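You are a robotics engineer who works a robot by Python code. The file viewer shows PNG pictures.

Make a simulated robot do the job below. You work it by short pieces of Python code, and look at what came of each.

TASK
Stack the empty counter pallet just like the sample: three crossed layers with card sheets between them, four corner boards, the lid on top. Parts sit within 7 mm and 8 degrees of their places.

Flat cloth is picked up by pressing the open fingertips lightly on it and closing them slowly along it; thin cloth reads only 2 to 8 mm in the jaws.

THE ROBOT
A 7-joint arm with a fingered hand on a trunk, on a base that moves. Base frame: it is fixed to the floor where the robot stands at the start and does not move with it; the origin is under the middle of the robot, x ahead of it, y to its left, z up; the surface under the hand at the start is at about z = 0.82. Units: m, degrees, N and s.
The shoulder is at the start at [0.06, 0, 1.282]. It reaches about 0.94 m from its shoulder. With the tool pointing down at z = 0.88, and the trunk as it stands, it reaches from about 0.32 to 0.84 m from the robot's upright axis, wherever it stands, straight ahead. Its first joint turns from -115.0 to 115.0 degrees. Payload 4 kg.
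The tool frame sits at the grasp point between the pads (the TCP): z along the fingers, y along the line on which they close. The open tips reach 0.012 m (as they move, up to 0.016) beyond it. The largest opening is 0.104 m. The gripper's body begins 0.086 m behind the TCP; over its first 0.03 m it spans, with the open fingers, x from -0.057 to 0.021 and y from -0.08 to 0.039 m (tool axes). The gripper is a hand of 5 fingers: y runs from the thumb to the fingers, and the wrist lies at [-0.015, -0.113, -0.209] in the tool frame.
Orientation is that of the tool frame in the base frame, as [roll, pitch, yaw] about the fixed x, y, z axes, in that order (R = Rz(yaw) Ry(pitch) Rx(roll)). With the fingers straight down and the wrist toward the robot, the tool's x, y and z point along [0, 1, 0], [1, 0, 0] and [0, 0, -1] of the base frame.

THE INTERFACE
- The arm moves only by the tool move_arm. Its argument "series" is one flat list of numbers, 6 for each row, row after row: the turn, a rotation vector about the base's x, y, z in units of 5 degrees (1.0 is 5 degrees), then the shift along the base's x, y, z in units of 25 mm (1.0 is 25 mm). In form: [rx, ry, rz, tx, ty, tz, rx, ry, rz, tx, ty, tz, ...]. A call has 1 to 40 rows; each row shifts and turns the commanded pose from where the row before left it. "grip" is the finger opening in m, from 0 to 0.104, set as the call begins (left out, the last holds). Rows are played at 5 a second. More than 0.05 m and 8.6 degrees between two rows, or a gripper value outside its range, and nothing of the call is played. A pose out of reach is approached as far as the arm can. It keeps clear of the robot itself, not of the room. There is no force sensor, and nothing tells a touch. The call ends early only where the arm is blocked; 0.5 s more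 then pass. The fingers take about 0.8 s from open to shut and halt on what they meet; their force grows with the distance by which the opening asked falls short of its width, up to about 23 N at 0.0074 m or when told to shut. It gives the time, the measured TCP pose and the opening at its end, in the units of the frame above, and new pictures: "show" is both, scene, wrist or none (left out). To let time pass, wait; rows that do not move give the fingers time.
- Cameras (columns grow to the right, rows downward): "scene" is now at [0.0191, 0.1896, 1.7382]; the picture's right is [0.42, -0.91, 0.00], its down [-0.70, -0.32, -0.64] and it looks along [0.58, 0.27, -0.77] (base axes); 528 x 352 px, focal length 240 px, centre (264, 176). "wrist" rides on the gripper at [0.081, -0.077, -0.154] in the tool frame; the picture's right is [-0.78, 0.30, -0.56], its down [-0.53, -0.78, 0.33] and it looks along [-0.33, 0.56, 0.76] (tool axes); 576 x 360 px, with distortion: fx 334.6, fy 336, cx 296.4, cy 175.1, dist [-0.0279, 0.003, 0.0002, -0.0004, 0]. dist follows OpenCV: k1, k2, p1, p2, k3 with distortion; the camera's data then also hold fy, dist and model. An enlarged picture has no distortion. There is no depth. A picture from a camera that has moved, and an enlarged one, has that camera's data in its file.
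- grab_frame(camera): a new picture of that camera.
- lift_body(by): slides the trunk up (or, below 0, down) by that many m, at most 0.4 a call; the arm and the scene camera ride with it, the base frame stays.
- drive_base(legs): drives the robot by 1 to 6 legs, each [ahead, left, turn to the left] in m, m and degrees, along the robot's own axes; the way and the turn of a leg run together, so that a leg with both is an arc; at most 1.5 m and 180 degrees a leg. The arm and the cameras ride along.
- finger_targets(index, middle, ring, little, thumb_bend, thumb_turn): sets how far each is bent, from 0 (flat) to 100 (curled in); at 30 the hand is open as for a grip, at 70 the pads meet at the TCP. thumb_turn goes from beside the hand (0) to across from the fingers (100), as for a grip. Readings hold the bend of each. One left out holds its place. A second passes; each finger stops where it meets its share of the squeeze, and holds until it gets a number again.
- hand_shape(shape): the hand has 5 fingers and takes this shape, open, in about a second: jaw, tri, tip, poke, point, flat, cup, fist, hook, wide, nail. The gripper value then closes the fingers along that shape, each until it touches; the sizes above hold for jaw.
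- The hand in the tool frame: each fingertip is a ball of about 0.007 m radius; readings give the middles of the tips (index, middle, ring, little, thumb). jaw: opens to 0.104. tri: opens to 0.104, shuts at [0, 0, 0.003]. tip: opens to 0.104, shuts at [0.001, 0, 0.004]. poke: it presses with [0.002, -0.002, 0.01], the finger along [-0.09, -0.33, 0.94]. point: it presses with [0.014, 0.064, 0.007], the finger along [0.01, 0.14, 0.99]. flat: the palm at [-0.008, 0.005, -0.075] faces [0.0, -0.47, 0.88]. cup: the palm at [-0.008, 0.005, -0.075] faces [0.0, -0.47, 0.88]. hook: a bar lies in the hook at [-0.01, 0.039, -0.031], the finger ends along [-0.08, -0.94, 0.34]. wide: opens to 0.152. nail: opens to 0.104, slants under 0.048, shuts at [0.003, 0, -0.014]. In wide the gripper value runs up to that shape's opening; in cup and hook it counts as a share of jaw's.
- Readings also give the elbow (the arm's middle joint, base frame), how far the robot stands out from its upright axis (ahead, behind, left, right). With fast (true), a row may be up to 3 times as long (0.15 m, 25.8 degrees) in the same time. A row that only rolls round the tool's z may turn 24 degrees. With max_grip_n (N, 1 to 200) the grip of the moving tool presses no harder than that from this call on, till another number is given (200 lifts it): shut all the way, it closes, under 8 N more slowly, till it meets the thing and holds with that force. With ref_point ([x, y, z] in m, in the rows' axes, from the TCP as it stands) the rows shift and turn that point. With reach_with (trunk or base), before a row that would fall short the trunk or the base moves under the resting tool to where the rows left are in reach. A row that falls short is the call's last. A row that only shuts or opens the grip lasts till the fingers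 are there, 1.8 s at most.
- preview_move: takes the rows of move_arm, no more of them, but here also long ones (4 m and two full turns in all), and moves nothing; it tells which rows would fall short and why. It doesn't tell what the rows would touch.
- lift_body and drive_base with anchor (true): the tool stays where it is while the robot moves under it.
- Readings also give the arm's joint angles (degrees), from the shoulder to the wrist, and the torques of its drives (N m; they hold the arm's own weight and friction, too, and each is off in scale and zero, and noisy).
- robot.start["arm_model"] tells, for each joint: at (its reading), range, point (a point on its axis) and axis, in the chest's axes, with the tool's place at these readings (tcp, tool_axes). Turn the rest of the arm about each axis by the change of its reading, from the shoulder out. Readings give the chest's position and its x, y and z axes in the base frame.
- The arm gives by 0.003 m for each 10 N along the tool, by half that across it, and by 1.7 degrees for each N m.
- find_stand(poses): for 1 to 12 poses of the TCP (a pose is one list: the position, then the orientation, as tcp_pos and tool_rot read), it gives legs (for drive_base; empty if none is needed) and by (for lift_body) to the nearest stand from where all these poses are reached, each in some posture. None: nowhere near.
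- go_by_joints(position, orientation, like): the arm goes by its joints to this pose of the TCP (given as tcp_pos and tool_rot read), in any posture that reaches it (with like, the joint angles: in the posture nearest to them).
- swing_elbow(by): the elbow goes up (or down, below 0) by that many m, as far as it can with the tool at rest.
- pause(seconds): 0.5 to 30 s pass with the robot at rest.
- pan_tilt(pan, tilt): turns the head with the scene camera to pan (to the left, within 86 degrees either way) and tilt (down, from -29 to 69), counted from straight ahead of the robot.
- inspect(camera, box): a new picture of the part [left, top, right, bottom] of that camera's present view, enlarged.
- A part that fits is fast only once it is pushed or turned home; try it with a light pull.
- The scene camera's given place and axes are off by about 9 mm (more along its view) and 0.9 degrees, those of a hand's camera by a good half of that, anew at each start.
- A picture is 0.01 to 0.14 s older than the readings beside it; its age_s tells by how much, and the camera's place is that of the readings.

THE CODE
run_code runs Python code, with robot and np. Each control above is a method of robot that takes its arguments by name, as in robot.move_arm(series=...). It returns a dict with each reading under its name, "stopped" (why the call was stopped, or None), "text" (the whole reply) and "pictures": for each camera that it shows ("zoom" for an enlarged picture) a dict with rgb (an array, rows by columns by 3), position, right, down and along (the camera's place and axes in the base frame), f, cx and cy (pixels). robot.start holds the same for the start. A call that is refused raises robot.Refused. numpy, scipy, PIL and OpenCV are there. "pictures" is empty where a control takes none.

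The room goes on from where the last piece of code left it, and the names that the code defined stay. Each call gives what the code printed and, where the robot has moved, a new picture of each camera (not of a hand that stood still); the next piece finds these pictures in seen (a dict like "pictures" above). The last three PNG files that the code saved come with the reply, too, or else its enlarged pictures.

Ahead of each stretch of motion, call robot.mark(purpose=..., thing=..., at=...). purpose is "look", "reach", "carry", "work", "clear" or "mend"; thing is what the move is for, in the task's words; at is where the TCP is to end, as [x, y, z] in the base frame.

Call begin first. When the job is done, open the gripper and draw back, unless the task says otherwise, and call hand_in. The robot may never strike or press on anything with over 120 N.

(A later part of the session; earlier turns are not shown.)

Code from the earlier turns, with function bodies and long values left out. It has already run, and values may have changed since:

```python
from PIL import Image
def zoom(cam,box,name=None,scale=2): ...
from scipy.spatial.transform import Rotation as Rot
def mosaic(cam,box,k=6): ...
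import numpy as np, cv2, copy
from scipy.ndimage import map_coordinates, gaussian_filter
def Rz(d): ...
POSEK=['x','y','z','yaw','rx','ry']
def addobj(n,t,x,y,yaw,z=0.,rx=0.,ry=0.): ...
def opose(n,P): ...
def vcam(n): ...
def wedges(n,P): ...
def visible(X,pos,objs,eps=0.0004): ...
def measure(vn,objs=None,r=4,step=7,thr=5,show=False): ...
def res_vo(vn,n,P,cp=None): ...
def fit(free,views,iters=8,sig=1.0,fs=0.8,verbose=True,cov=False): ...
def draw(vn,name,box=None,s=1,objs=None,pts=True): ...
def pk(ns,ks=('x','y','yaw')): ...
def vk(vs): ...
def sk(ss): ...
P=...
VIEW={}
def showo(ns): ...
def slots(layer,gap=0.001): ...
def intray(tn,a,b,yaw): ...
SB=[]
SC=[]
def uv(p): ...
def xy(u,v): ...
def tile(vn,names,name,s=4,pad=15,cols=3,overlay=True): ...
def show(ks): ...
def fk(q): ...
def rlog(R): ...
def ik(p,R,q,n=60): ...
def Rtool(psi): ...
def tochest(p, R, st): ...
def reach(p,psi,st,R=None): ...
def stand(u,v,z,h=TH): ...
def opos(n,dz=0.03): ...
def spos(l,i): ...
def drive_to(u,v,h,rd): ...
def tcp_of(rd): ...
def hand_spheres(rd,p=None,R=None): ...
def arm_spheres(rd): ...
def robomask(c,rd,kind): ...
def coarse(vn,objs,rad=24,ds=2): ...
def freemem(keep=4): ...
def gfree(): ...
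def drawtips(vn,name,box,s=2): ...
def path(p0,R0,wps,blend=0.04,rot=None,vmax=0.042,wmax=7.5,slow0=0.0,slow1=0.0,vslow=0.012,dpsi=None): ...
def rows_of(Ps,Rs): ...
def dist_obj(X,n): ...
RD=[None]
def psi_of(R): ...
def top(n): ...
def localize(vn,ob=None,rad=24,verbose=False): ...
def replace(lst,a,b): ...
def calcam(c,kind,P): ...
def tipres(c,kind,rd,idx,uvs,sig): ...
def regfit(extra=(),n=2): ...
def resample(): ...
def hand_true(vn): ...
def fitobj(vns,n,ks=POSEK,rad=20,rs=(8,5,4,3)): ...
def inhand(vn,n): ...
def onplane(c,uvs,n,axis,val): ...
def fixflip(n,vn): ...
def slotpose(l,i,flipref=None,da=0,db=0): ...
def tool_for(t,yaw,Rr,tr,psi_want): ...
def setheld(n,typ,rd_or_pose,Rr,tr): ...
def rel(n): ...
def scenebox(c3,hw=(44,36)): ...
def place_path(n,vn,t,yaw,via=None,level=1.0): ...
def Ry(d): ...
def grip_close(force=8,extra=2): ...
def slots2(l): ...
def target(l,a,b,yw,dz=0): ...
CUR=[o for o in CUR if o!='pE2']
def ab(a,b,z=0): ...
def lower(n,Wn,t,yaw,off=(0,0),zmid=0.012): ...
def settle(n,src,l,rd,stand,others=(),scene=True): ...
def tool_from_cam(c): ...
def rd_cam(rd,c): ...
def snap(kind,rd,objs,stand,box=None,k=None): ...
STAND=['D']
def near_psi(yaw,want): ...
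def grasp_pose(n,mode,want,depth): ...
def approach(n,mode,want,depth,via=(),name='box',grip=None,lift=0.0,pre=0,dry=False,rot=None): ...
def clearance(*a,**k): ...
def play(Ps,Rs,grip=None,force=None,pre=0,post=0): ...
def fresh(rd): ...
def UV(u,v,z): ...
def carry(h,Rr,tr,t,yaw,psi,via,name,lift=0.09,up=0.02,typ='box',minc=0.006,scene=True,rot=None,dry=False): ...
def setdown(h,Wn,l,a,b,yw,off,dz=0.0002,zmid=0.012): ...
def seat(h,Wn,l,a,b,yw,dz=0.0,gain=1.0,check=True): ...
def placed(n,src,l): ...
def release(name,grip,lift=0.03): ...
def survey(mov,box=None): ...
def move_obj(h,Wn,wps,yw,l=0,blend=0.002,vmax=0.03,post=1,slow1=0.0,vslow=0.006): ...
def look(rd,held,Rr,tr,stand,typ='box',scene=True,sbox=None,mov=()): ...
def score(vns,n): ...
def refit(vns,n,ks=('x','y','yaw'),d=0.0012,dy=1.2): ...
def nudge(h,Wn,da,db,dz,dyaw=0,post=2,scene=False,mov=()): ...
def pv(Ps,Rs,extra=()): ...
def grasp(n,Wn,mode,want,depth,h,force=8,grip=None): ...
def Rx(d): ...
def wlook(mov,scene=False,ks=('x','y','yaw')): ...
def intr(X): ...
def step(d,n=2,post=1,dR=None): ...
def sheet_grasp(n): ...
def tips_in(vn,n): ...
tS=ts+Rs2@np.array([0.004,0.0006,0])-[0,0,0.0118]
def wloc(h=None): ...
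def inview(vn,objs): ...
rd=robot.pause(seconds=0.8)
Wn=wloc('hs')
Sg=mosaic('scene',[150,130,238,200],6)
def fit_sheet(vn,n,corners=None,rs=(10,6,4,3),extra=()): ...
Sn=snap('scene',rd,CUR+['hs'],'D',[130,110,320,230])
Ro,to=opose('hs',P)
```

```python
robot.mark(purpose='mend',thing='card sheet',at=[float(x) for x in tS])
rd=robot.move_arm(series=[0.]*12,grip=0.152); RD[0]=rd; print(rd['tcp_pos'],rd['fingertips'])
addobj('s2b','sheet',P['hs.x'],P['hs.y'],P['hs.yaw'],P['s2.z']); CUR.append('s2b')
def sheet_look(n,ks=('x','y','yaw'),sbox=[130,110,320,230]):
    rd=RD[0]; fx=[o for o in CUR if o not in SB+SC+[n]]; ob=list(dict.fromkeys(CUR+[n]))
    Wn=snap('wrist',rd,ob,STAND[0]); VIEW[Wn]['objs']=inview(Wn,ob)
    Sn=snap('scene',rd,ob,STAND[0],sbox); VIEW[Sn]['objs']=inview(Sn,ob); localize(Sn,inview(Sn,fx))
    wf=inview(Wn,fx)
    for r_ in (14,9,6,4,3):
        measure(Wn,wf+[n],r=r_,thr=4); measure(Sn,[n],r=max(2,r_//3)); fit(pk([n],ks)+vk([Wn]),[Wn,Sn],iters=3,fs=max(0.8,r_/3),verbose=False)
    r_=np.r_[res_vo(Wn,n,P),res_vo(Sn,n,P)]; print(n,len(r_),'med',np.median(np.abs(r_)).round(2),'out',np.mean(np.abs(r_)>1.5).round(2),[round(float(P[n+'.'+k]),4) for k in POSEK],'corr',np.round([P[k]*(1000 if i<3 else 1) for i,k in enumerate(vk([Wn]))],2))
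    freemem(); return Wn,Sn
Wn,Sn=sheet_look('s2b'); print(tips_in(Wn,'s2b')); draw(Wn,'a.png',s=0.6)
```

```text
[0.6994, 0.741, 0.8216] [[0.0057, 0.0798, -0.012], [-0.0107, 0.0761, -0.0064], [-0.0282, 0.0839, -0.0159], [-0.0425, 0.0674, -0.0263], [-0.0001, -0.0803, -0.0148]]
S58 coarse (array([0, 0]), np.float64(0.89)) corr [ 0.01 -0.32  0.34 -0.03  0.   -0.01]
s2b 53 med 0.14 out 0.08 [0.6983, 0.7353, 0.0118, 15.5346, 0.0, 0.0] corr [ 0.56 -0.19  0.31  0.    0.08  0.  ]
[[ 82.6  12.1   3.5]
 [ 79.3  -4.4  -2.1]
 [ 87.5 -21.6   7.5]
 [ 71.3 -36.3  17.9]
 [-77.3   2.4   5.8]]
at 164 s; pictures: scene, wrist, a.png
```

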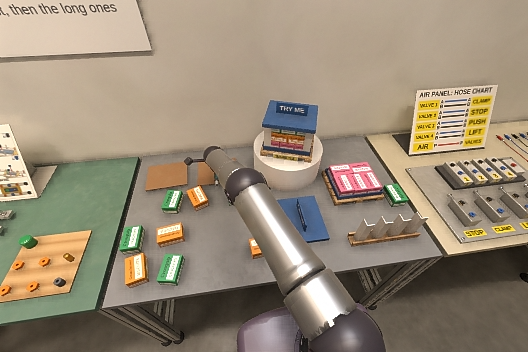

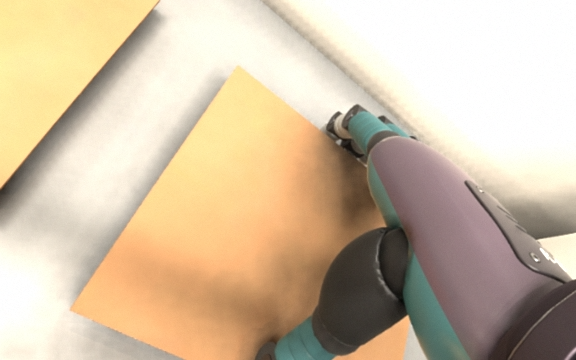

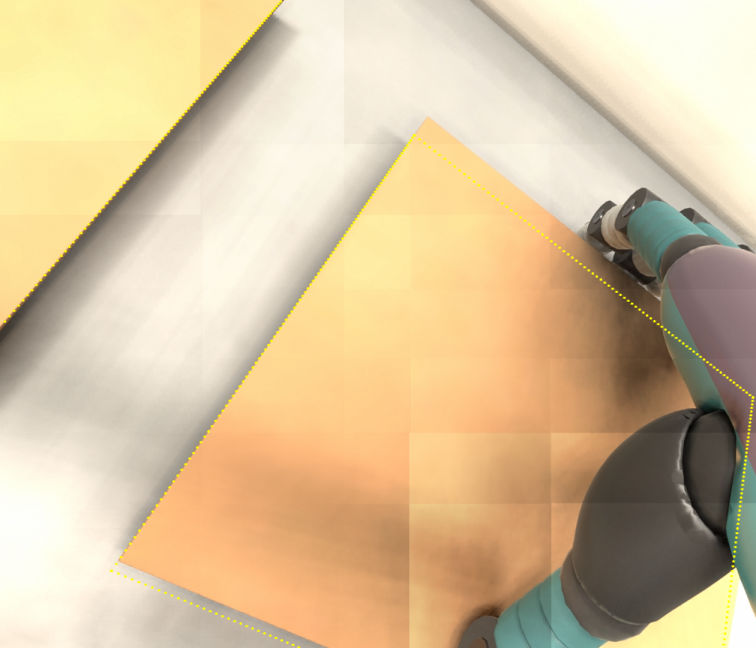

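```python
rd=robot.pause(seconds=0.5); RD[0]=rd; print(rd['text'])
Wn,Sn=sheet_look('s2b',POSEK); print(tips_in(Wn,'s2b')); draw(Wn,'a.png',s=0.6); zoom('wrist',[300,100,396,160],'b.png',1)
```

```text
t: 164.5
tcp_pos: [0.6994, 0.741, 0.8216]
tool_rot: [179.9, 0.2, 106.9]
gripper_width: 0.147
shape: wide
bend: [16.0, 21.0, 13.0, 15.0, 0.0, 100.0]
fingertips: [[0.0057, 0.0798, -0.012], [-0.0107, 0.0761, -0.0064], [-0.0282, 0.0839, -0.0159], [-0.0425, 0.0674, -0.0263], [0.0011, -0.0811, -0.0137]]
joint angles: [-20.5, 86.9, -5.6, 30.1, -15.7, 29.1, 33.6]
joint torques: [0.74, -31.93, -1.76, -5.92, -0.23, -0.08, -0.28]
elbow: [0.335, 0.5165, 1.1886]
trunk travel left (down, up): [-0.752, 0.238]
robot x, y, heading: [0.0008, 0.283, 16.8]
stands out: [0.893, 0.276, 0.276, 0.276]
chest position: [0.0044, 0.2841, 1.1705]
chest axes: [[0.9552, 0.2958, -0.0019], [-0.2958, 0.9552, -0.0014], [0.0015, 0.0019, 1.0]]
head pan, tilt: [-9.9, 47.9]
S60 coarse (array([0, 0]), np.float64(0.89)) corr [ 0.01 -0.36  0.38 -0.03  0.01 -0.01]
s2b 55 med 0.13 out 0.0 [0.6981, 0.7354, 0.0128, 15.6207, 2.3843, -1.4592] corr [ 0.45  0.09  0.19 -0.01  0.03 -0.  ]
[[ 82.4  11.9  -1. ]
 [ 78.9  -4.8  -5.9]
 [ 87.5 -21.7   3.9]
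 [ 71.7 -36.   15.4]
 [-78.2   3.7   6.3]]
at 165 s; pictures: scene, wrist, a.png, b.png
```

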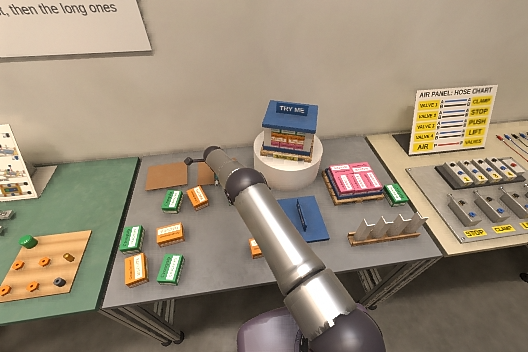

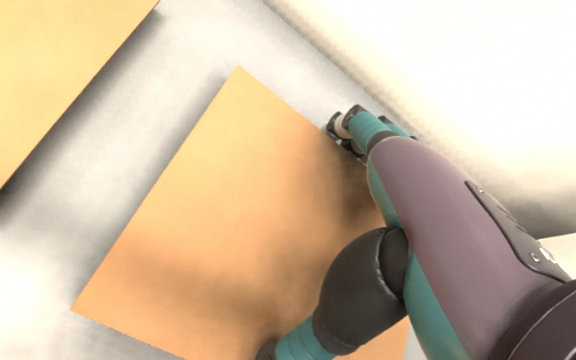

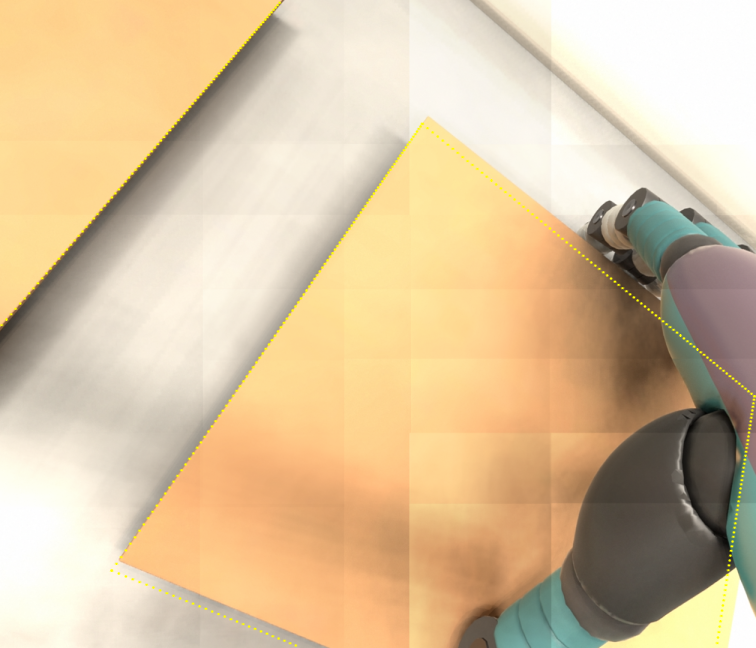

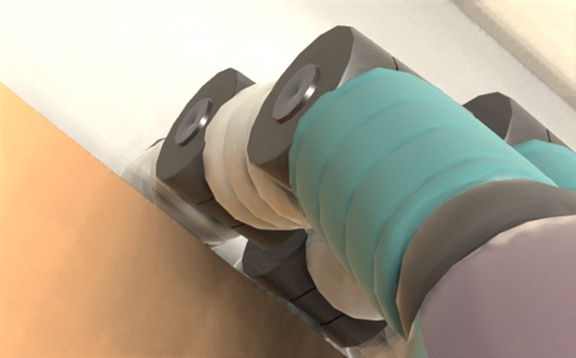

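```python
def sheet_edges(vn,n,rad,thr=4):
    """widest-first edge search: take for each edge the strongest consistent offset"""
    v=VIEW[vn]; c=vcam(vn); im=cv2.GaussianBlur(c.rgb,(0,0),1.2).astype(np.float32); ch=(im[...,0]-im[...,2])/(im.sum(2)+1)*400   # orange-ness
    ids=[];Ms=[]; R_,t_=opose(n,P); cen=c.proj(t_)[0]
    for i,(a,b) in enumerate(wedges(n,P)):
        X=a+(b-a)*np.linspace(0.04,0.96,60)[:,None]; X=X[((X-c.pos)@c.R[2])>0.03]; X=X[visible(X,c.pos,[o for o in v['objs'] if o!=n])]
        if len(X)<2: continue
        U=c.proj(X); d=U[-1]-U[0]; d/=np.linalg.norm(d); N=np.array([-d[1],d[0]]); N*=np.sign(N@(U[0]-cen))
        s=np.arange(-rad,rad+1.); 
        for u in U:
            G=u+s[:,None]*N
            if G.min()<2 or G[:,0].max()>im.shape[1]-3 or G[:,1].max()>im.shape[0]-3: continue
            if v['mask'][G[:,1].astype(int),G[:,0].astype(int)].any(): continue
            pr=map_coordinates(ch,[G[:,1]-0.5,G[:,0]-0.5],order=1); g=pr[:-4]-pr[4:]; j=g.argmax()
            if g[j]>12: ids.append(i); Ms.append(u+s[j+2]*N)
    v['obs'].pop(n,None)
    if ids: v['obs'][n]=(np.array(ids),np.array(Ms))
def sheet_fit(Wn,Sn,n,ks):
    vs=[v for v in (Wn,Sn) if v]
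    for rad in (45,20):
        sheet_edges(Wn,n,rad)
        if Sn: sheet_edges(Sn,n,max(8,rad//4))
        fit(pk([n],ks),vs,iters=6,fs=rad/8,verbose=False)
    for r_ in (5,3):
        for v in vs: measure(v,[n],r=r_ if v==Wn else 2,thr=4)
        cv=fit(pk([n],ks),vs,iters=3,verbose=False,cov=True)
    print(n,[(len(res_vo(v,n,P)),np.median(np.abs(res_vo(v,n,P))).round(2),sorted(set(VIEW[v]['obs'][n][0].tolist()))) for v in vs if n in VIEW[v]['obs']],[round(float(P[n+'.'+k]),4) for k in POSEK],'sd',[round(float(x),4) for x in cv.values()])
for k in vk([Wn]): P[k]=0.
measure(Wn,['s1'],r=8); fit(vk([Wn]),[Wn],iters=1,verbose=False) if False else None
sheet_fit(Wn,Sn,'s2b',POSEK); print(tips_in(Wn,'s2b')); Ro,to=opose('s2b',P)
print('corner heights',[(round((Ro@np.array([i*0.072,j*0.087,0])+to)[2]-P['zt'],4)) for i,j in ((-1,1),(-1,-1),(1,1),(1,-1))])
draw(Wn,'a.png',s=0.6); draw(Sn,'b.png',(300,200,700,520),2.5)
```

```text
s2b [(52, np.float64(0.1), [1, 2, 3]), (18, np.float64(0.26), [2, 3])] [0.6997, 0.7363, 0.0135, 15.6862, 1.8446, -5.501] sd [0.0001, 0.0001, 0.0006, 0.0798, 0.3366, 0.4982]
[[ 80.2  11.9  -6.8]
 [ 76.3  -4.6 -11.9]
 [ 85.4 -21.9  -3.1]
 [ 70.4 -36.4   9. ]
 [-79.6   3.8  10.8]]
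corner heights [np.float64(0.0067), np.float64(0.0058), np.float64(0.0212), np.float64(0.0203)]
at 165 s; pictures: a.png, b.png
```

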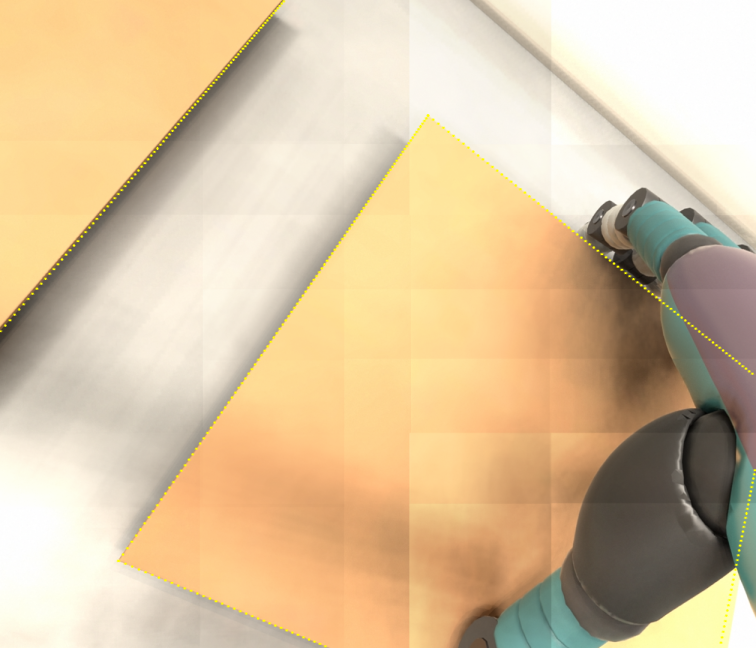

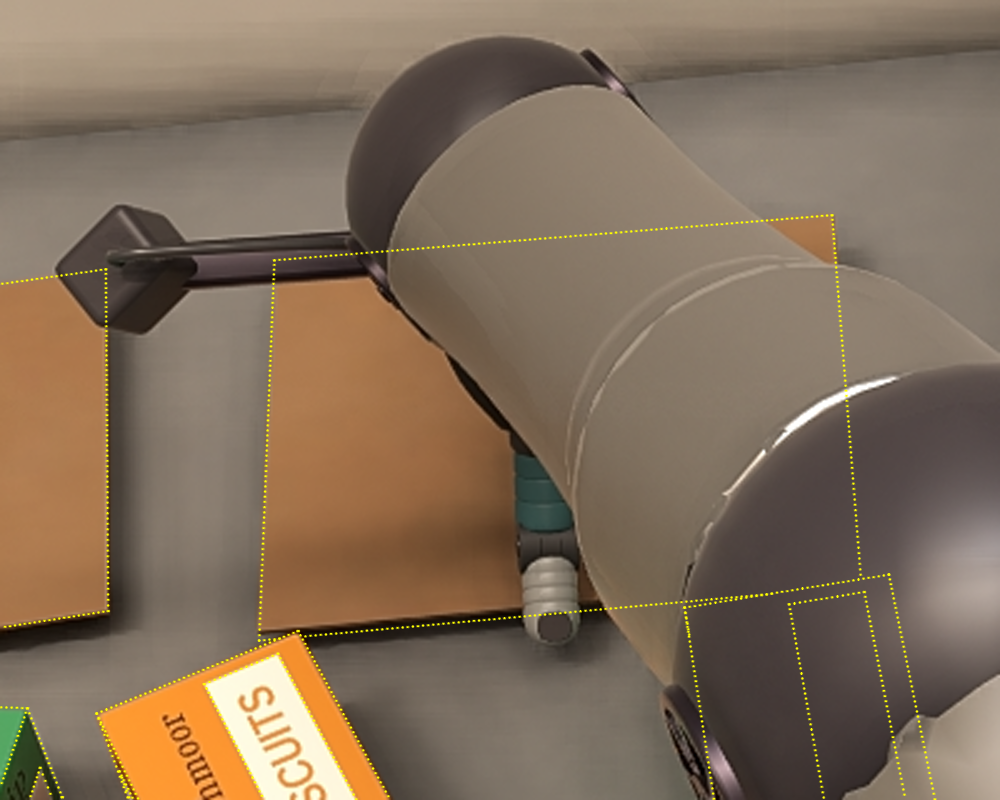

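```python
p0,R0=hand_true(Wn)
def sheet_tool(n):
    R=Rtool(P[n+'.yaw'])@Rx(-2.8); c=np.array([P[n+'.x'],P[n+'.y'],P['zt']+P['s2.z']+0.001])
    return c-R@np.array([-0.004,-0.002,-0.010]),R
tS,Rt=sheet_tool('s2b'); print(p0,tS)
Ps=np.array([p0,(p0+tS)/2,tS]); Ps[1:,2]+=np.array([0.0005,0.001])
rd=play(Ps,[R0,Rot.from_matrix([R0,Rt]).mean().as_matrix(),Rt],grip=0.152,force=12,post=3); print(rd['gripper_width'],rd['bend'],rd['fingertips'],rd['joint torques'],rd['tcp_pos'])
def sheet_look(n,ks=('x','y','yaw'),sbox=[130,110,320,230],loc=True):
    rd=RD[0]; fx=[o for o in CUR if o not in SB+SC+[n]]; ob=list(dict.fromkeys(CUR+[n]))
    Wn=snap('wrist',rd,ob,STAND[0]); VIEW[Wn]['objs']=inview(Wn,ob)
    Sn=snap('scene',rd,ob,STAND[0],sbox); VIEW[Sn]['objs']=inview(Sn,ob); localize(Sn,inview(Sn,fx))
    if loc: localize(Wn,inview(Wn,fx))
    else:
        for r_ in (10,6,4): measure(Wn,inview(Wn,fx),r=r_); fit(vk([Wn]),[Wn],iters=2,fs=r_/3,verbose=False)
    sheet_fit(Wn,Sn,n,ks); freemem(); return Wn,Sn
addobj('s2b','sheet',P['s2b.x'],P['s2b.y'],P['s2b.yaw'],P['s2.z'])
Wn,Sn=sheet_look('s2b',loc=False); print(tips_in(Wn,'s2b'))
draw(Wn,'a.png',s=0.6); draw(Sn,'b.png',(300,200,700,520),2.5)
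```

```text
[0.6993 0.7407 0.8221] [0.701  0.7408 0.8223]
t 165.6 rows 5 err mm [ 0.  -2.  -0.8] deg [ 0.02  0.32 -0.19] open 0.1471 q [-21.9, 85.7, -8.9, 33.6, -16.5, 25.4, 38.5]
0.1471 [16.0, 21.0, 13.0, 14.0, 0.0, 100.0] [[0.0057, 0.0798, -0.012], [-0.0107, 0.0761, -0.0064], [-0.0282, 0.0839, -0.0159], [-0.0426, 0.0675, -0.0281], [0.0001, -0.0817, -0.0138]] [0.93, -31.86, -2.47, -6.1, -0.25, -0.34, -0.21] [0.701, 0.7388, 0.8225]
S62 coarse (array([ 0, -1]), np.float64(0.89)) corr [ 0.01 -0.31  0.32 -0.04  0.01 -0.01]
s2b [(37, np.float64(0.11), [2, 3]), (4, np.float64(1.17), [3])] [0.6998, 0.7334, 0.0118, 15.4243, 0.0, 0.0] sd [0.0001, 0.0001, 0.0776]
[[ 81.6   8.9   6.7]
 [ 78.2  -7.5   0.9]
 [ 85.6 -25.   10.7]
 [ 68.7 -39.4  22.2]
 [-79.8   3.2   1.9]]
at 166 s; pictures: scene, wrist, a.png, b.png
```

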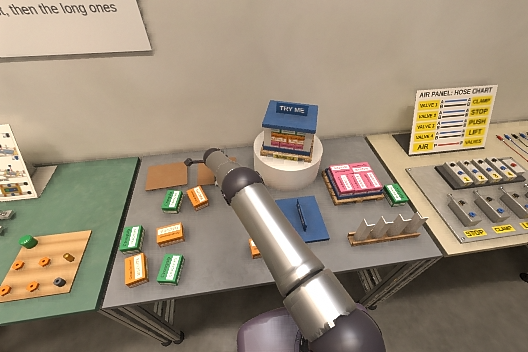

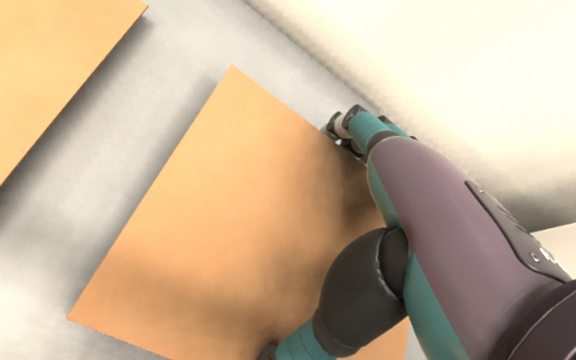

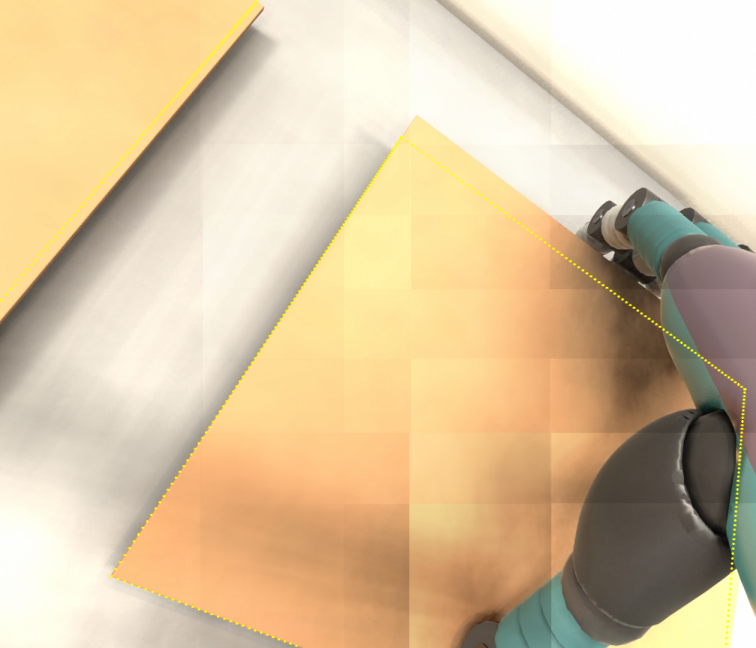

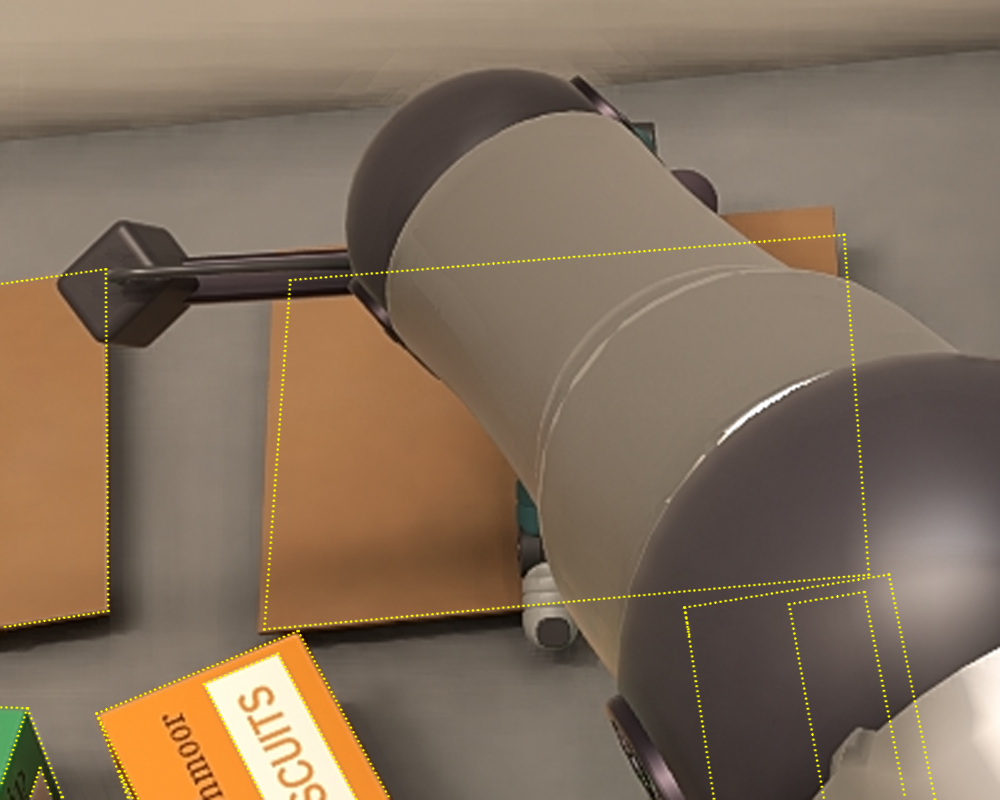

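```python
rd=robot.hand_shape(shape='wide'); RD[0]=rd; print(rd['t'],rd['gripper_width'],rd['bend'],rd['fingertips'],rd['joint torques'],rd['tcp_pos'])
addobj('s2b','sheet',0.6995,0.7360,15.6,P['s2.z'])
Wn,Sn=sheet_look('s2b',loc=True); print(tips_in(Wn,'s2b'))
draw(Wn,'a.png',s=0.6); draw(Sn,'b.png',(300,200,700,520),2.5)
```

```text
166.5 0.1514 [14.0, 16.0, 13.0, 0.0, 0.0, 100.0] [[0.0061, 0.0823, -0.0143], [-0.0111, 0.0823, -0.0127], [-0.0282, 0.0839, -0.0159], [-0.0451, 0.0777, -0.0372], [0.0004, -0.0843, -0.0168]] [0.53, -35.14, -3.1, -6.55, -0.31, -0.45, -0.14] [0.7023, 0.739, 0.8215]
S64 coarse (array([ 0, -1]), np.float64(0.89)) corr [ 0.01 -0.34  0.38 -0.04  0.01 -0.01]
W63 coarse (array([-12,  16]), np.float64(1.0)) corr [-0.08 -0.07 -0.07  0.   -0.01  0.  ]
s2b [(38, np.float64(0.13), [1, 2, 3]), (9, np.float64(0.87), [2])] [0.7013, 0.7363, 0.0118, 15.6185, 0.0, 0.0] sd [0.0001, 0.0001, 0.078]
[[ 83.5   9.4   7.8]
 [ 83.5  -7.8   6.1]
 [ 84.9 -24.9   9.3]
 [ 77.7 -41.9  30.2]
 [-83.1   4.1   2.8]]
at 167 s; pictures: scene, wrist, a.png, b.png
```

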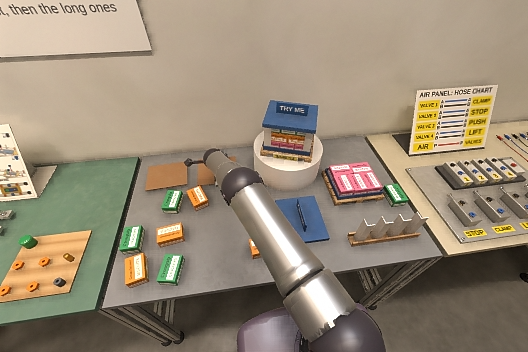

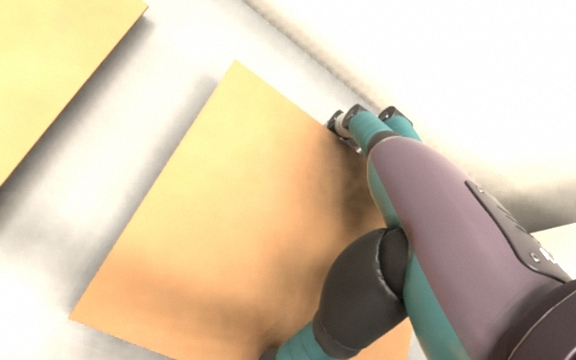

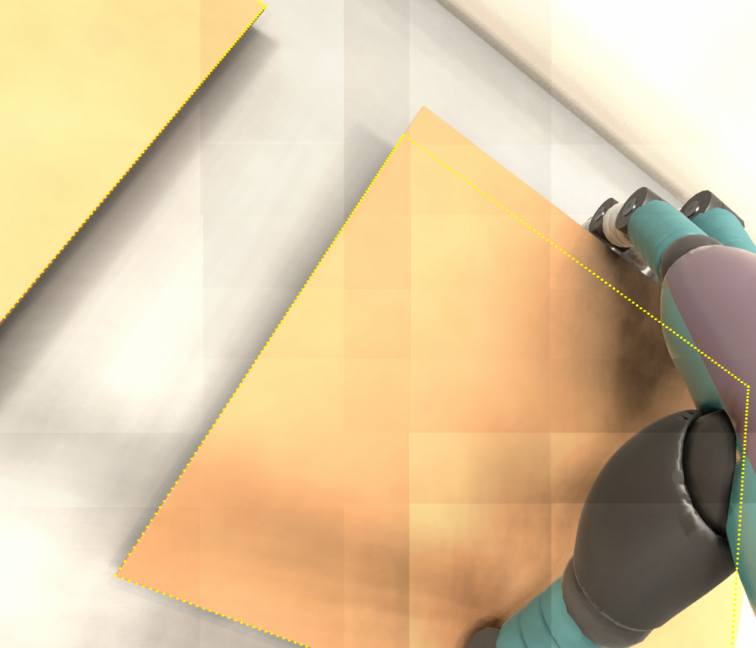

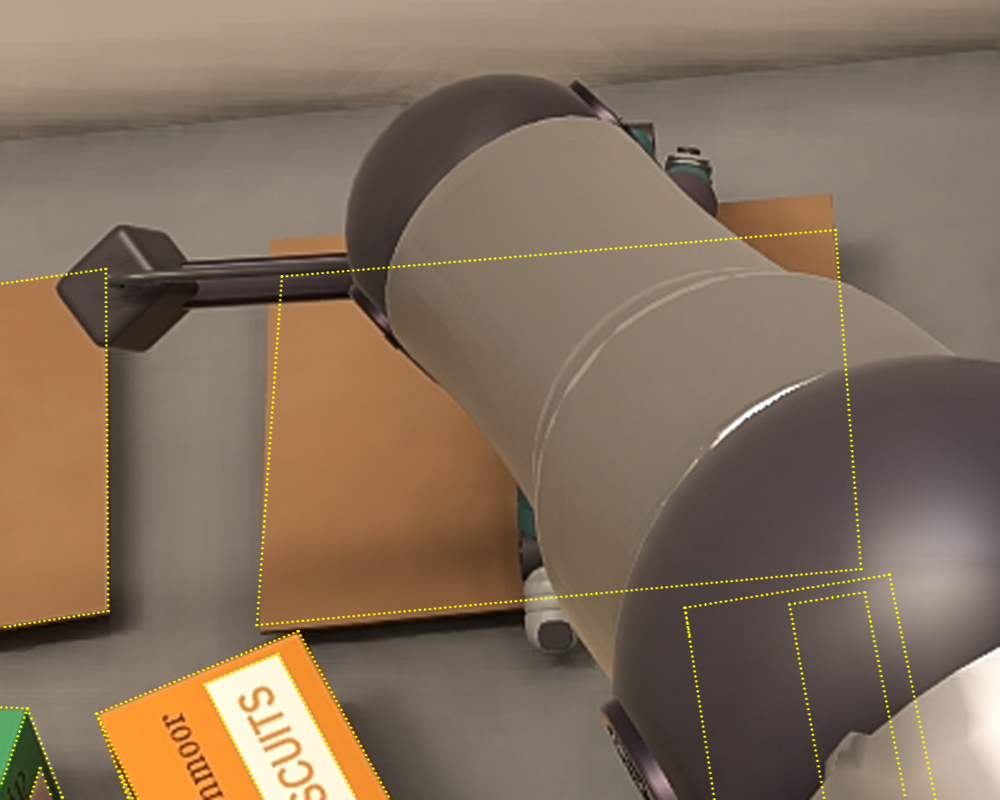

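```python
def corner(i,j): return lambda P:(i*P['sa']/2,j*P['sb']/2,P['st'])
def sheet_pts(n,Wn,Sn,wp,sp):
    for v,pts in ((Wn,wp),(Sn,sp)): VIEW[v]['obs'].pop(n,None); VIEW[v]['pts']=[(n,corner(*ij),uv) for ij,uv in pts]
    fit(pk([n],POSEK),[Wn,Sn],iters=8,fs=20)
    for v in (Wn,Sn): VIEW[v]['pts']=[]
    for r_ in (4,3):
        measure(Wn,[n],r=r_,thr=4); measure(Sn,[n],r=2,thr=4); fit(pk([n],POSEK),[Wn,Sn],iters=3)
    Ro,to=opose(n,P); showo([n]); print(tips_in(Wn,n)); print('corner heights',[float(round((Ro@np.array([i*0.072,j*0.087,0])+to)[2]-P['zt'],4)) for i,j in ((-1,1),(-1,-1),(1,1),(1,-1))]); print(inhand(Wn,n))
sheet_pts('s2b',Wn,Sn,[((1,1),(707,177)),((-1,1),(193,958))],[((1,1),(408.4,296)),((1,-1),(632.4,277.6)),((-1,1),(404,452.8))])
draw(Sn,'b.png',(300,200,700,520),2.5); zoom('wrist',[300,100,396,160],'a.png',1); zoom('wrist',[220,300,316,360],'c.png',1)
```

```text
fit n 10 med|r| 0.13 out>2: 0.00
fit n 68 med|r| 0.10 out>2: 0.00
fit n 68 med|r| 0.11 out>2: 0.01
s2b [0.7012, 0.7365, 0.018, 15.7833, 2.5656, -7.6292]
[[ 82.9   9.  -10.1]
 [ 82.7  -8.2 -11.6]
 [ 84.5 -25.3  -8.6]
 [ 80.3 -42.1  13.3]
 [-82.7   4.2   8.3]]
corner heights [0.0085, 0.0073, 0.0286, 0.0275]
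(array([[ 0.0053,  1.    , -0.0021],
       [ 0.9955, -0.0055, -0.095 ],
       [-0.095 , -0.0016, -0.9955]]), array([-0.0034, -0.0012, -0.0164]))
at 167 s; pictures: b.png, a.png, c.png
```

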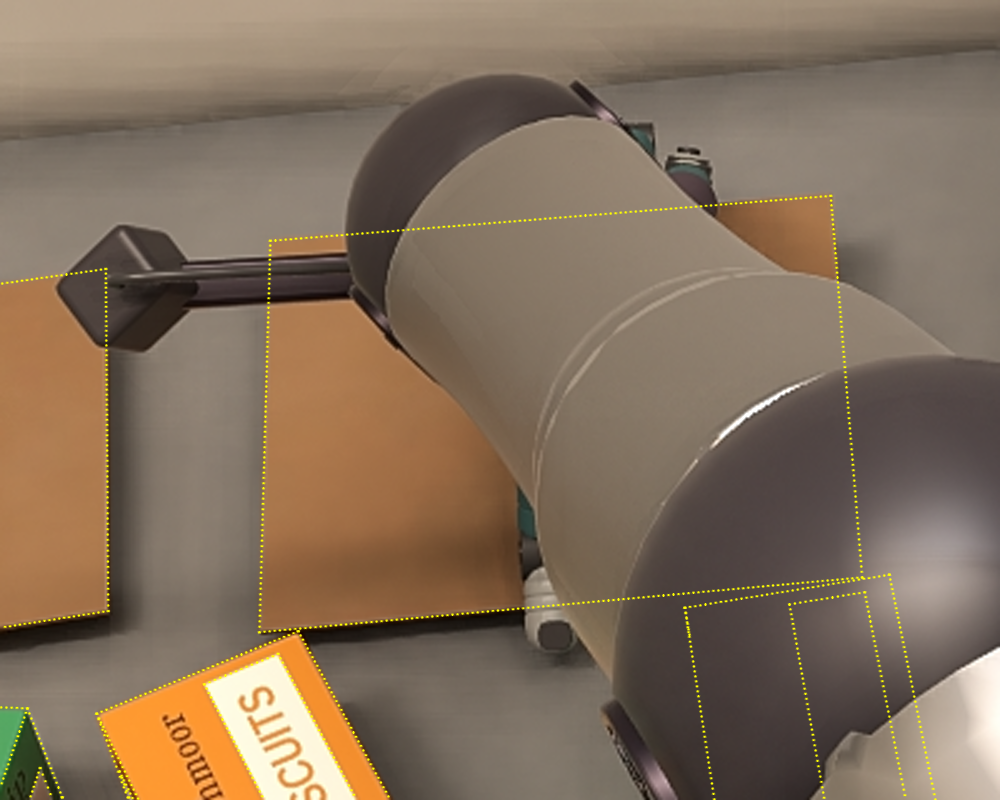

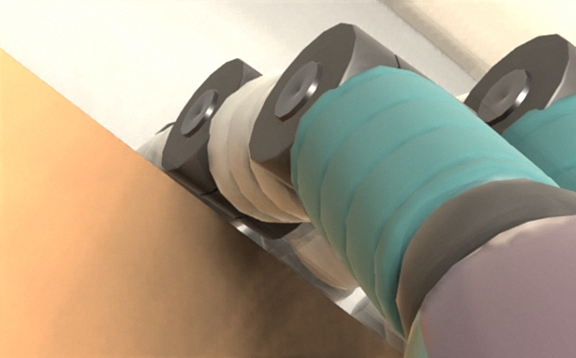

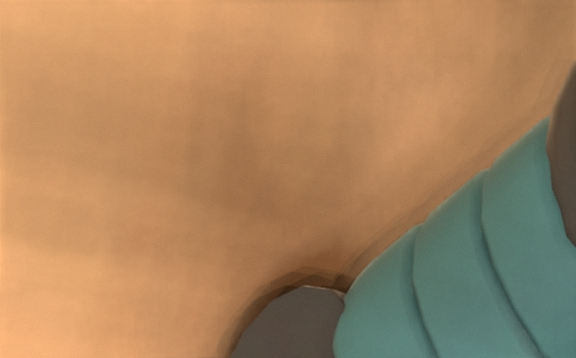

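```python
rd=step(Rtool(15.7)[:,1]*0.0025,2,post=2)
addobj('s2b','sheet',0.7015,0.7366,15.7,P['s2.z'])
Wn,Sn=sheet_look('s2b',loc=True); print(tips_in(Wn,'s2b'))
draw(Wn,'a.png',s=0.6); draw(Sn,'b.png',(300,200,700,520),2.5)
```

```text
t 167.8 rows 4 err mm [-0.4 -0.3  0.6] deg [ 0.1   0.03 -0.  ] open 0.1512 q [-21.8, 86.2, -8.9, 32.6, -16.4, 25.6, 38.5]
S66 coarse (array([0, 0]), np.float64(0.9)) corr [ 0.03 -0.3   0.36 -0.04  0.01 -0.  ]
W65 coarse (array([-17,  23]), np.float64(1.0)) corr [-0.14 -0.12 -0.12  0.   -0.01  0.01]
s2b [(38, np.float64(0.13), [1, 2, 3]), (12, np.float64(1.22), [2, 3])] [0.7022, 0.7365, 0.0118, 15.4029, 0.0, 0.0] sd [0.0001, 0.0001, 0.073]
[[ 83.6   9.4   8. ]
 [ 83.7  -7.8   6.4]
 [ 85.2 -24.9   9.5]
 [ 77.1 -42.   29.1]
 [-82.3   3.4   1.2]]
at 168 s; pictures: scene, wrist, a.png, b.png
```

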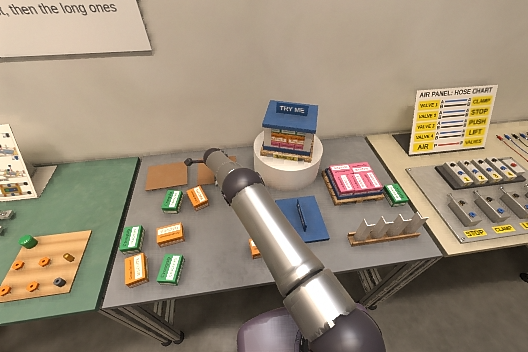

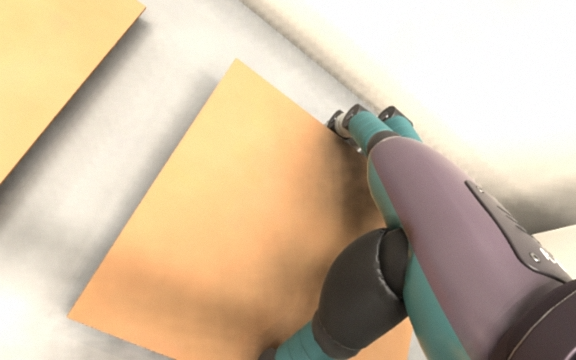

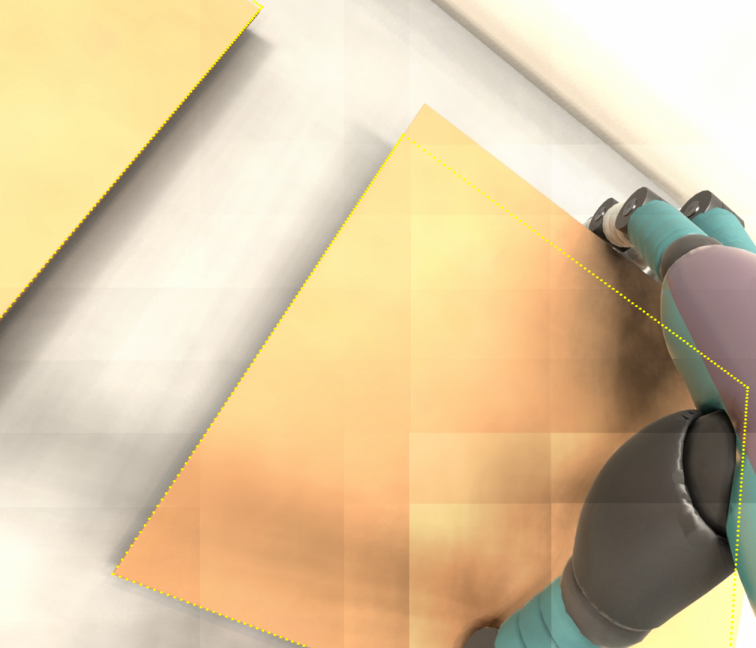

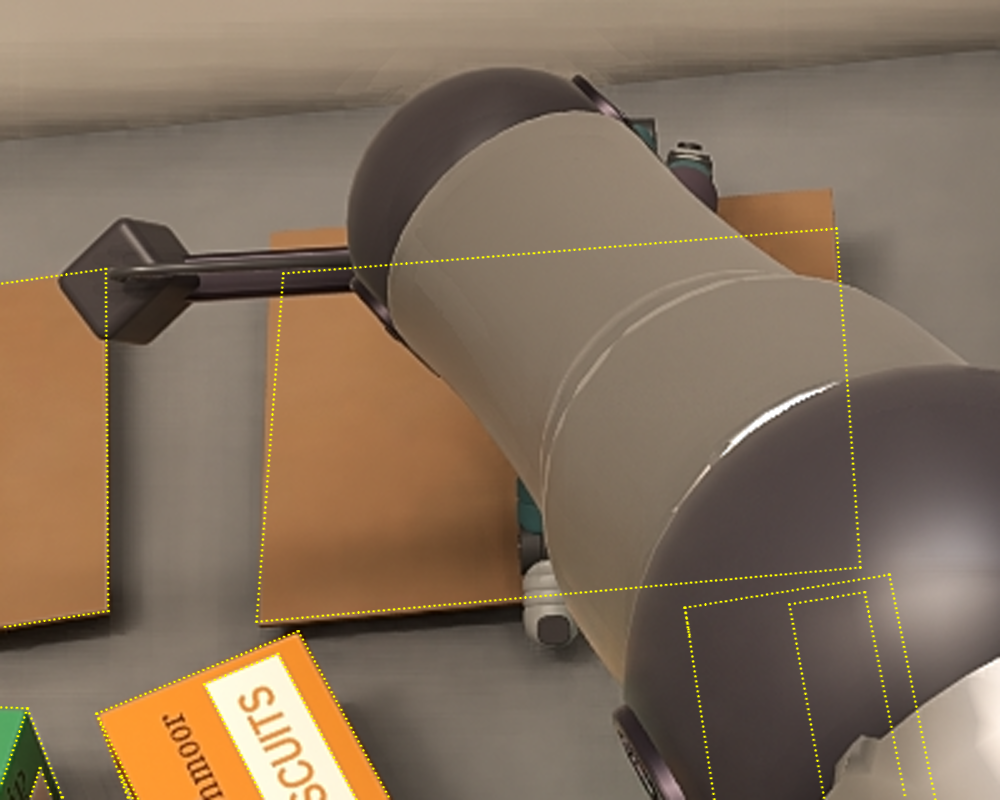

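```python
p0,R0=hand_true(Wn)
def sheet_tool(n,dy=0.0):
    R=Rtool(P[n+'.yaw'])@Rx(1.2); c=np.array([P[n+'.x'],P[n+'.y'],P['zt']+P['s2.z']+0.001])
    return c-R@np.array([-0.004,dy,-0.0133]),R
P['s2b.x'],P['s2b.y'],P['s2b.yaw']=0.7034,0.7372,15.7
tS,Rt=sheet_tool('s2b',-0.001); print(p0,tS)
Ps=np.array([p0,(p0+tS)/2,tS])
rd=play(Ps,[R0,Rot.from_matrix([R0,Rt]).mean().as_matrix(),Rt],post=2); print(rd['gripper_width'],rd['bend'],rd['fingertips'],rd['joint torques'],rd['tcp_pos'])
Wn,Sn=sheet_look('s2b',loc=True); print(tips_in(Wn,'s2b'))
draw(Wn,'a.png',s=0.6); draw(Sn,'b.png',(300,200,700,520),2.5)
```

```text
[0.7033 0.7402 0.8212] [0.703  0.7412 0.8189]
t 168.8 rows 4 err mm [ 1.2  0.5 -0.7] deg [-0.17 -0.15 -0.3 ] open 0.1516 q [-20.2, 89.5, -5.4, 24.4, -15.1, 33.5, 33.6]
0.1516 [14.0, 16.0, 13.0, 0.0, 0.0, 100.0] [[0.0061, 0.0823, -0.0143], [-0.0111, 0.0823, -0.0127], [-0.0282, 0.0839, -0.0159], [-0.0452, 0.0765, -0.0367], [0.0013, -0.0839, -0.0163]] [1.15, -34.02, -1.8, -7.34, -0.3, -0.22, -0.24] [0.7042, 0.7417, 0.8182]
S68 coarse (array([ 0, -1]), np.float64(0.89)) corr [ 0.02 -0.31  0.36 -0.04  0.01 -0.01]
W67 coarse (array([ 7, 11]), np.float64(1.0)) corr [-0.79 -0.65 -0.68  0.04 -0.07  0.02]
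s2b [(50, np.float64(0.24), [1, 2, 3]), (18, np.float64(0.14), [2, 3])] [0.7045, 0.7377, 0.0118, 14.9798, 0.0, 0.0] sd [0.0001, 0.0001, 0.0737]
[[ 83.   11.1   0.6]
 [ 83.1  -6.1  -0.9]
 [ 84.9 -23.2   2.3]
 [ 78.1 -40.2  23.3]
 [-83.1   4.8   6. ]]
at 169 s; pictures: scene, wrist, a.png, b.png
```

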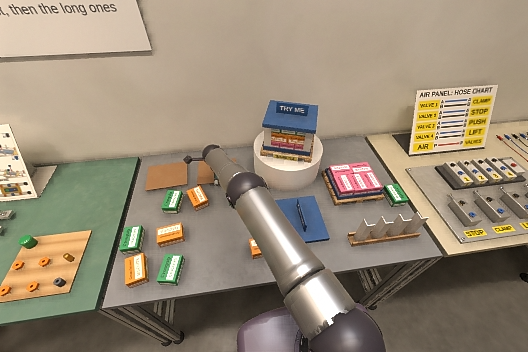

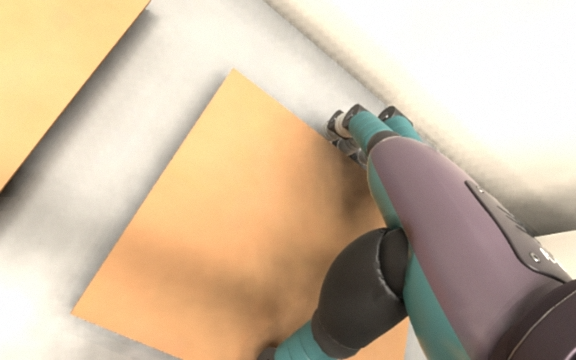

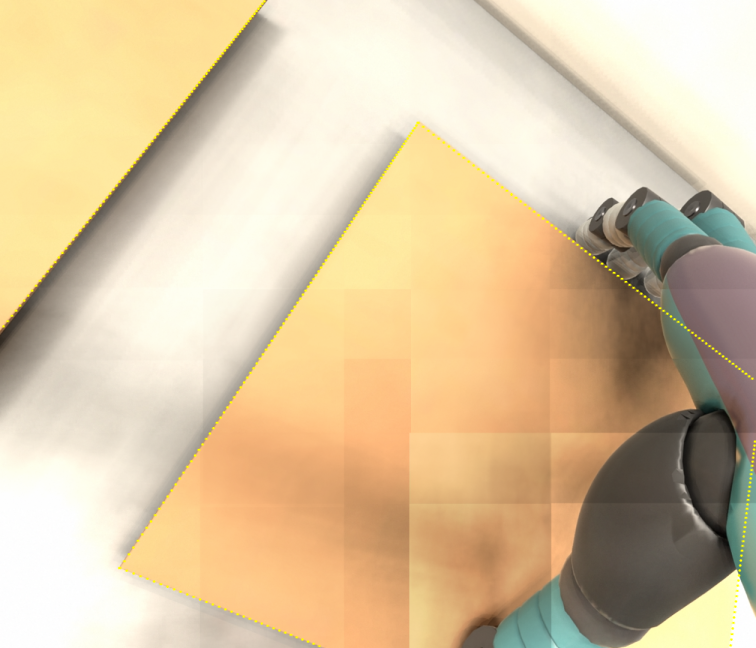

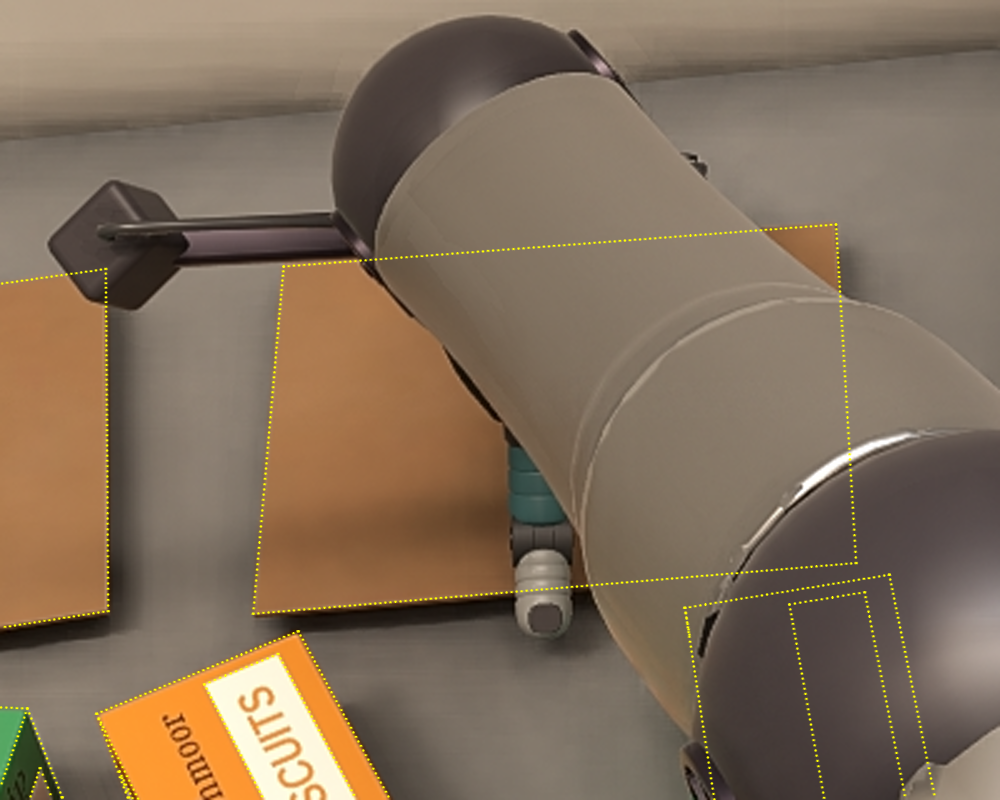

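```python
p0,R0=tcp_of(rd); d=-Rtool(15.2)[:,1]*0.0036
rd=play(np.array([p0,p0+d/2,p0+d]),[R0,Rz(-0.3)@R0,Rz(-0.6)@R0],force=6,post=1)
rd=robot.finger_targets(thumb_bend=35); RD[0]=rd; print(rd['t'],rd['gripper_width'],rd['bend'],rd['fingertips'],rd['joint torques'],rd['tcp_pos'])
Wn,Sn=sheet_look('s2b',loc=True); print(tips_in(Wn,'s2b'))
draw(Wn,'a.png',s=0.6); draw(Sn,'b.png',(300,200,700,520),2.5)
```

```text
t 169.8 rows 3 err mm [-1.3 -2.3  1.3] deg [ 0.03 -0.1   0.2 ] open 0.1516 q [-20.7, 88.2, -6.2, 27.4, -15.3, 32.2, 35.1]
170.9 0.1459 [12.0, 15.0, 12.0, 0.0, 12.0, 100.0] [[0.0059, 0.0843, -0.0156], [-0.0111, 0.0838, -0.0131], [-0.0282, 0.0852, -0.0178], [-0.0452, 0.0765, -0.0367], [-0.0075, -0.0764, -0.0076]] [1.68, -30.36, -1.91, -5.82, -0.31, -0.14, -0.33] [0.6982, 0.7409, 0.8214]
S70 coarse (array([0, 0]), np.float64(0.9)) corr [ 0.01 -0.34  0.34 -0.04  0.01 -0.01]
W69 coarse (array([ 14, -11]), np.float64(1.0)) corr [-0.29 -0.23 -0.24  0.02 -0.03 -0.  ]
s2b [(43, np.float64(0.1), [1, 2, 3]), (15, np.float64(0.69), [2, 3])] [0.7062, 0.7359, 0.0118, 16.6246, 0.0, 0.0] sd [0.0001, 0.0001, 0.0762]
[[ 78.1   9.7   4.8]
 [ 77.   -7.3   2.4]
 [ 78.  -24.4   7.2]
 [ 69.2 -41.   26.4]
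 [-83.1   1.3   0.8]]
at 171 s; pictures: scene, wrist, a.png, b.png
```

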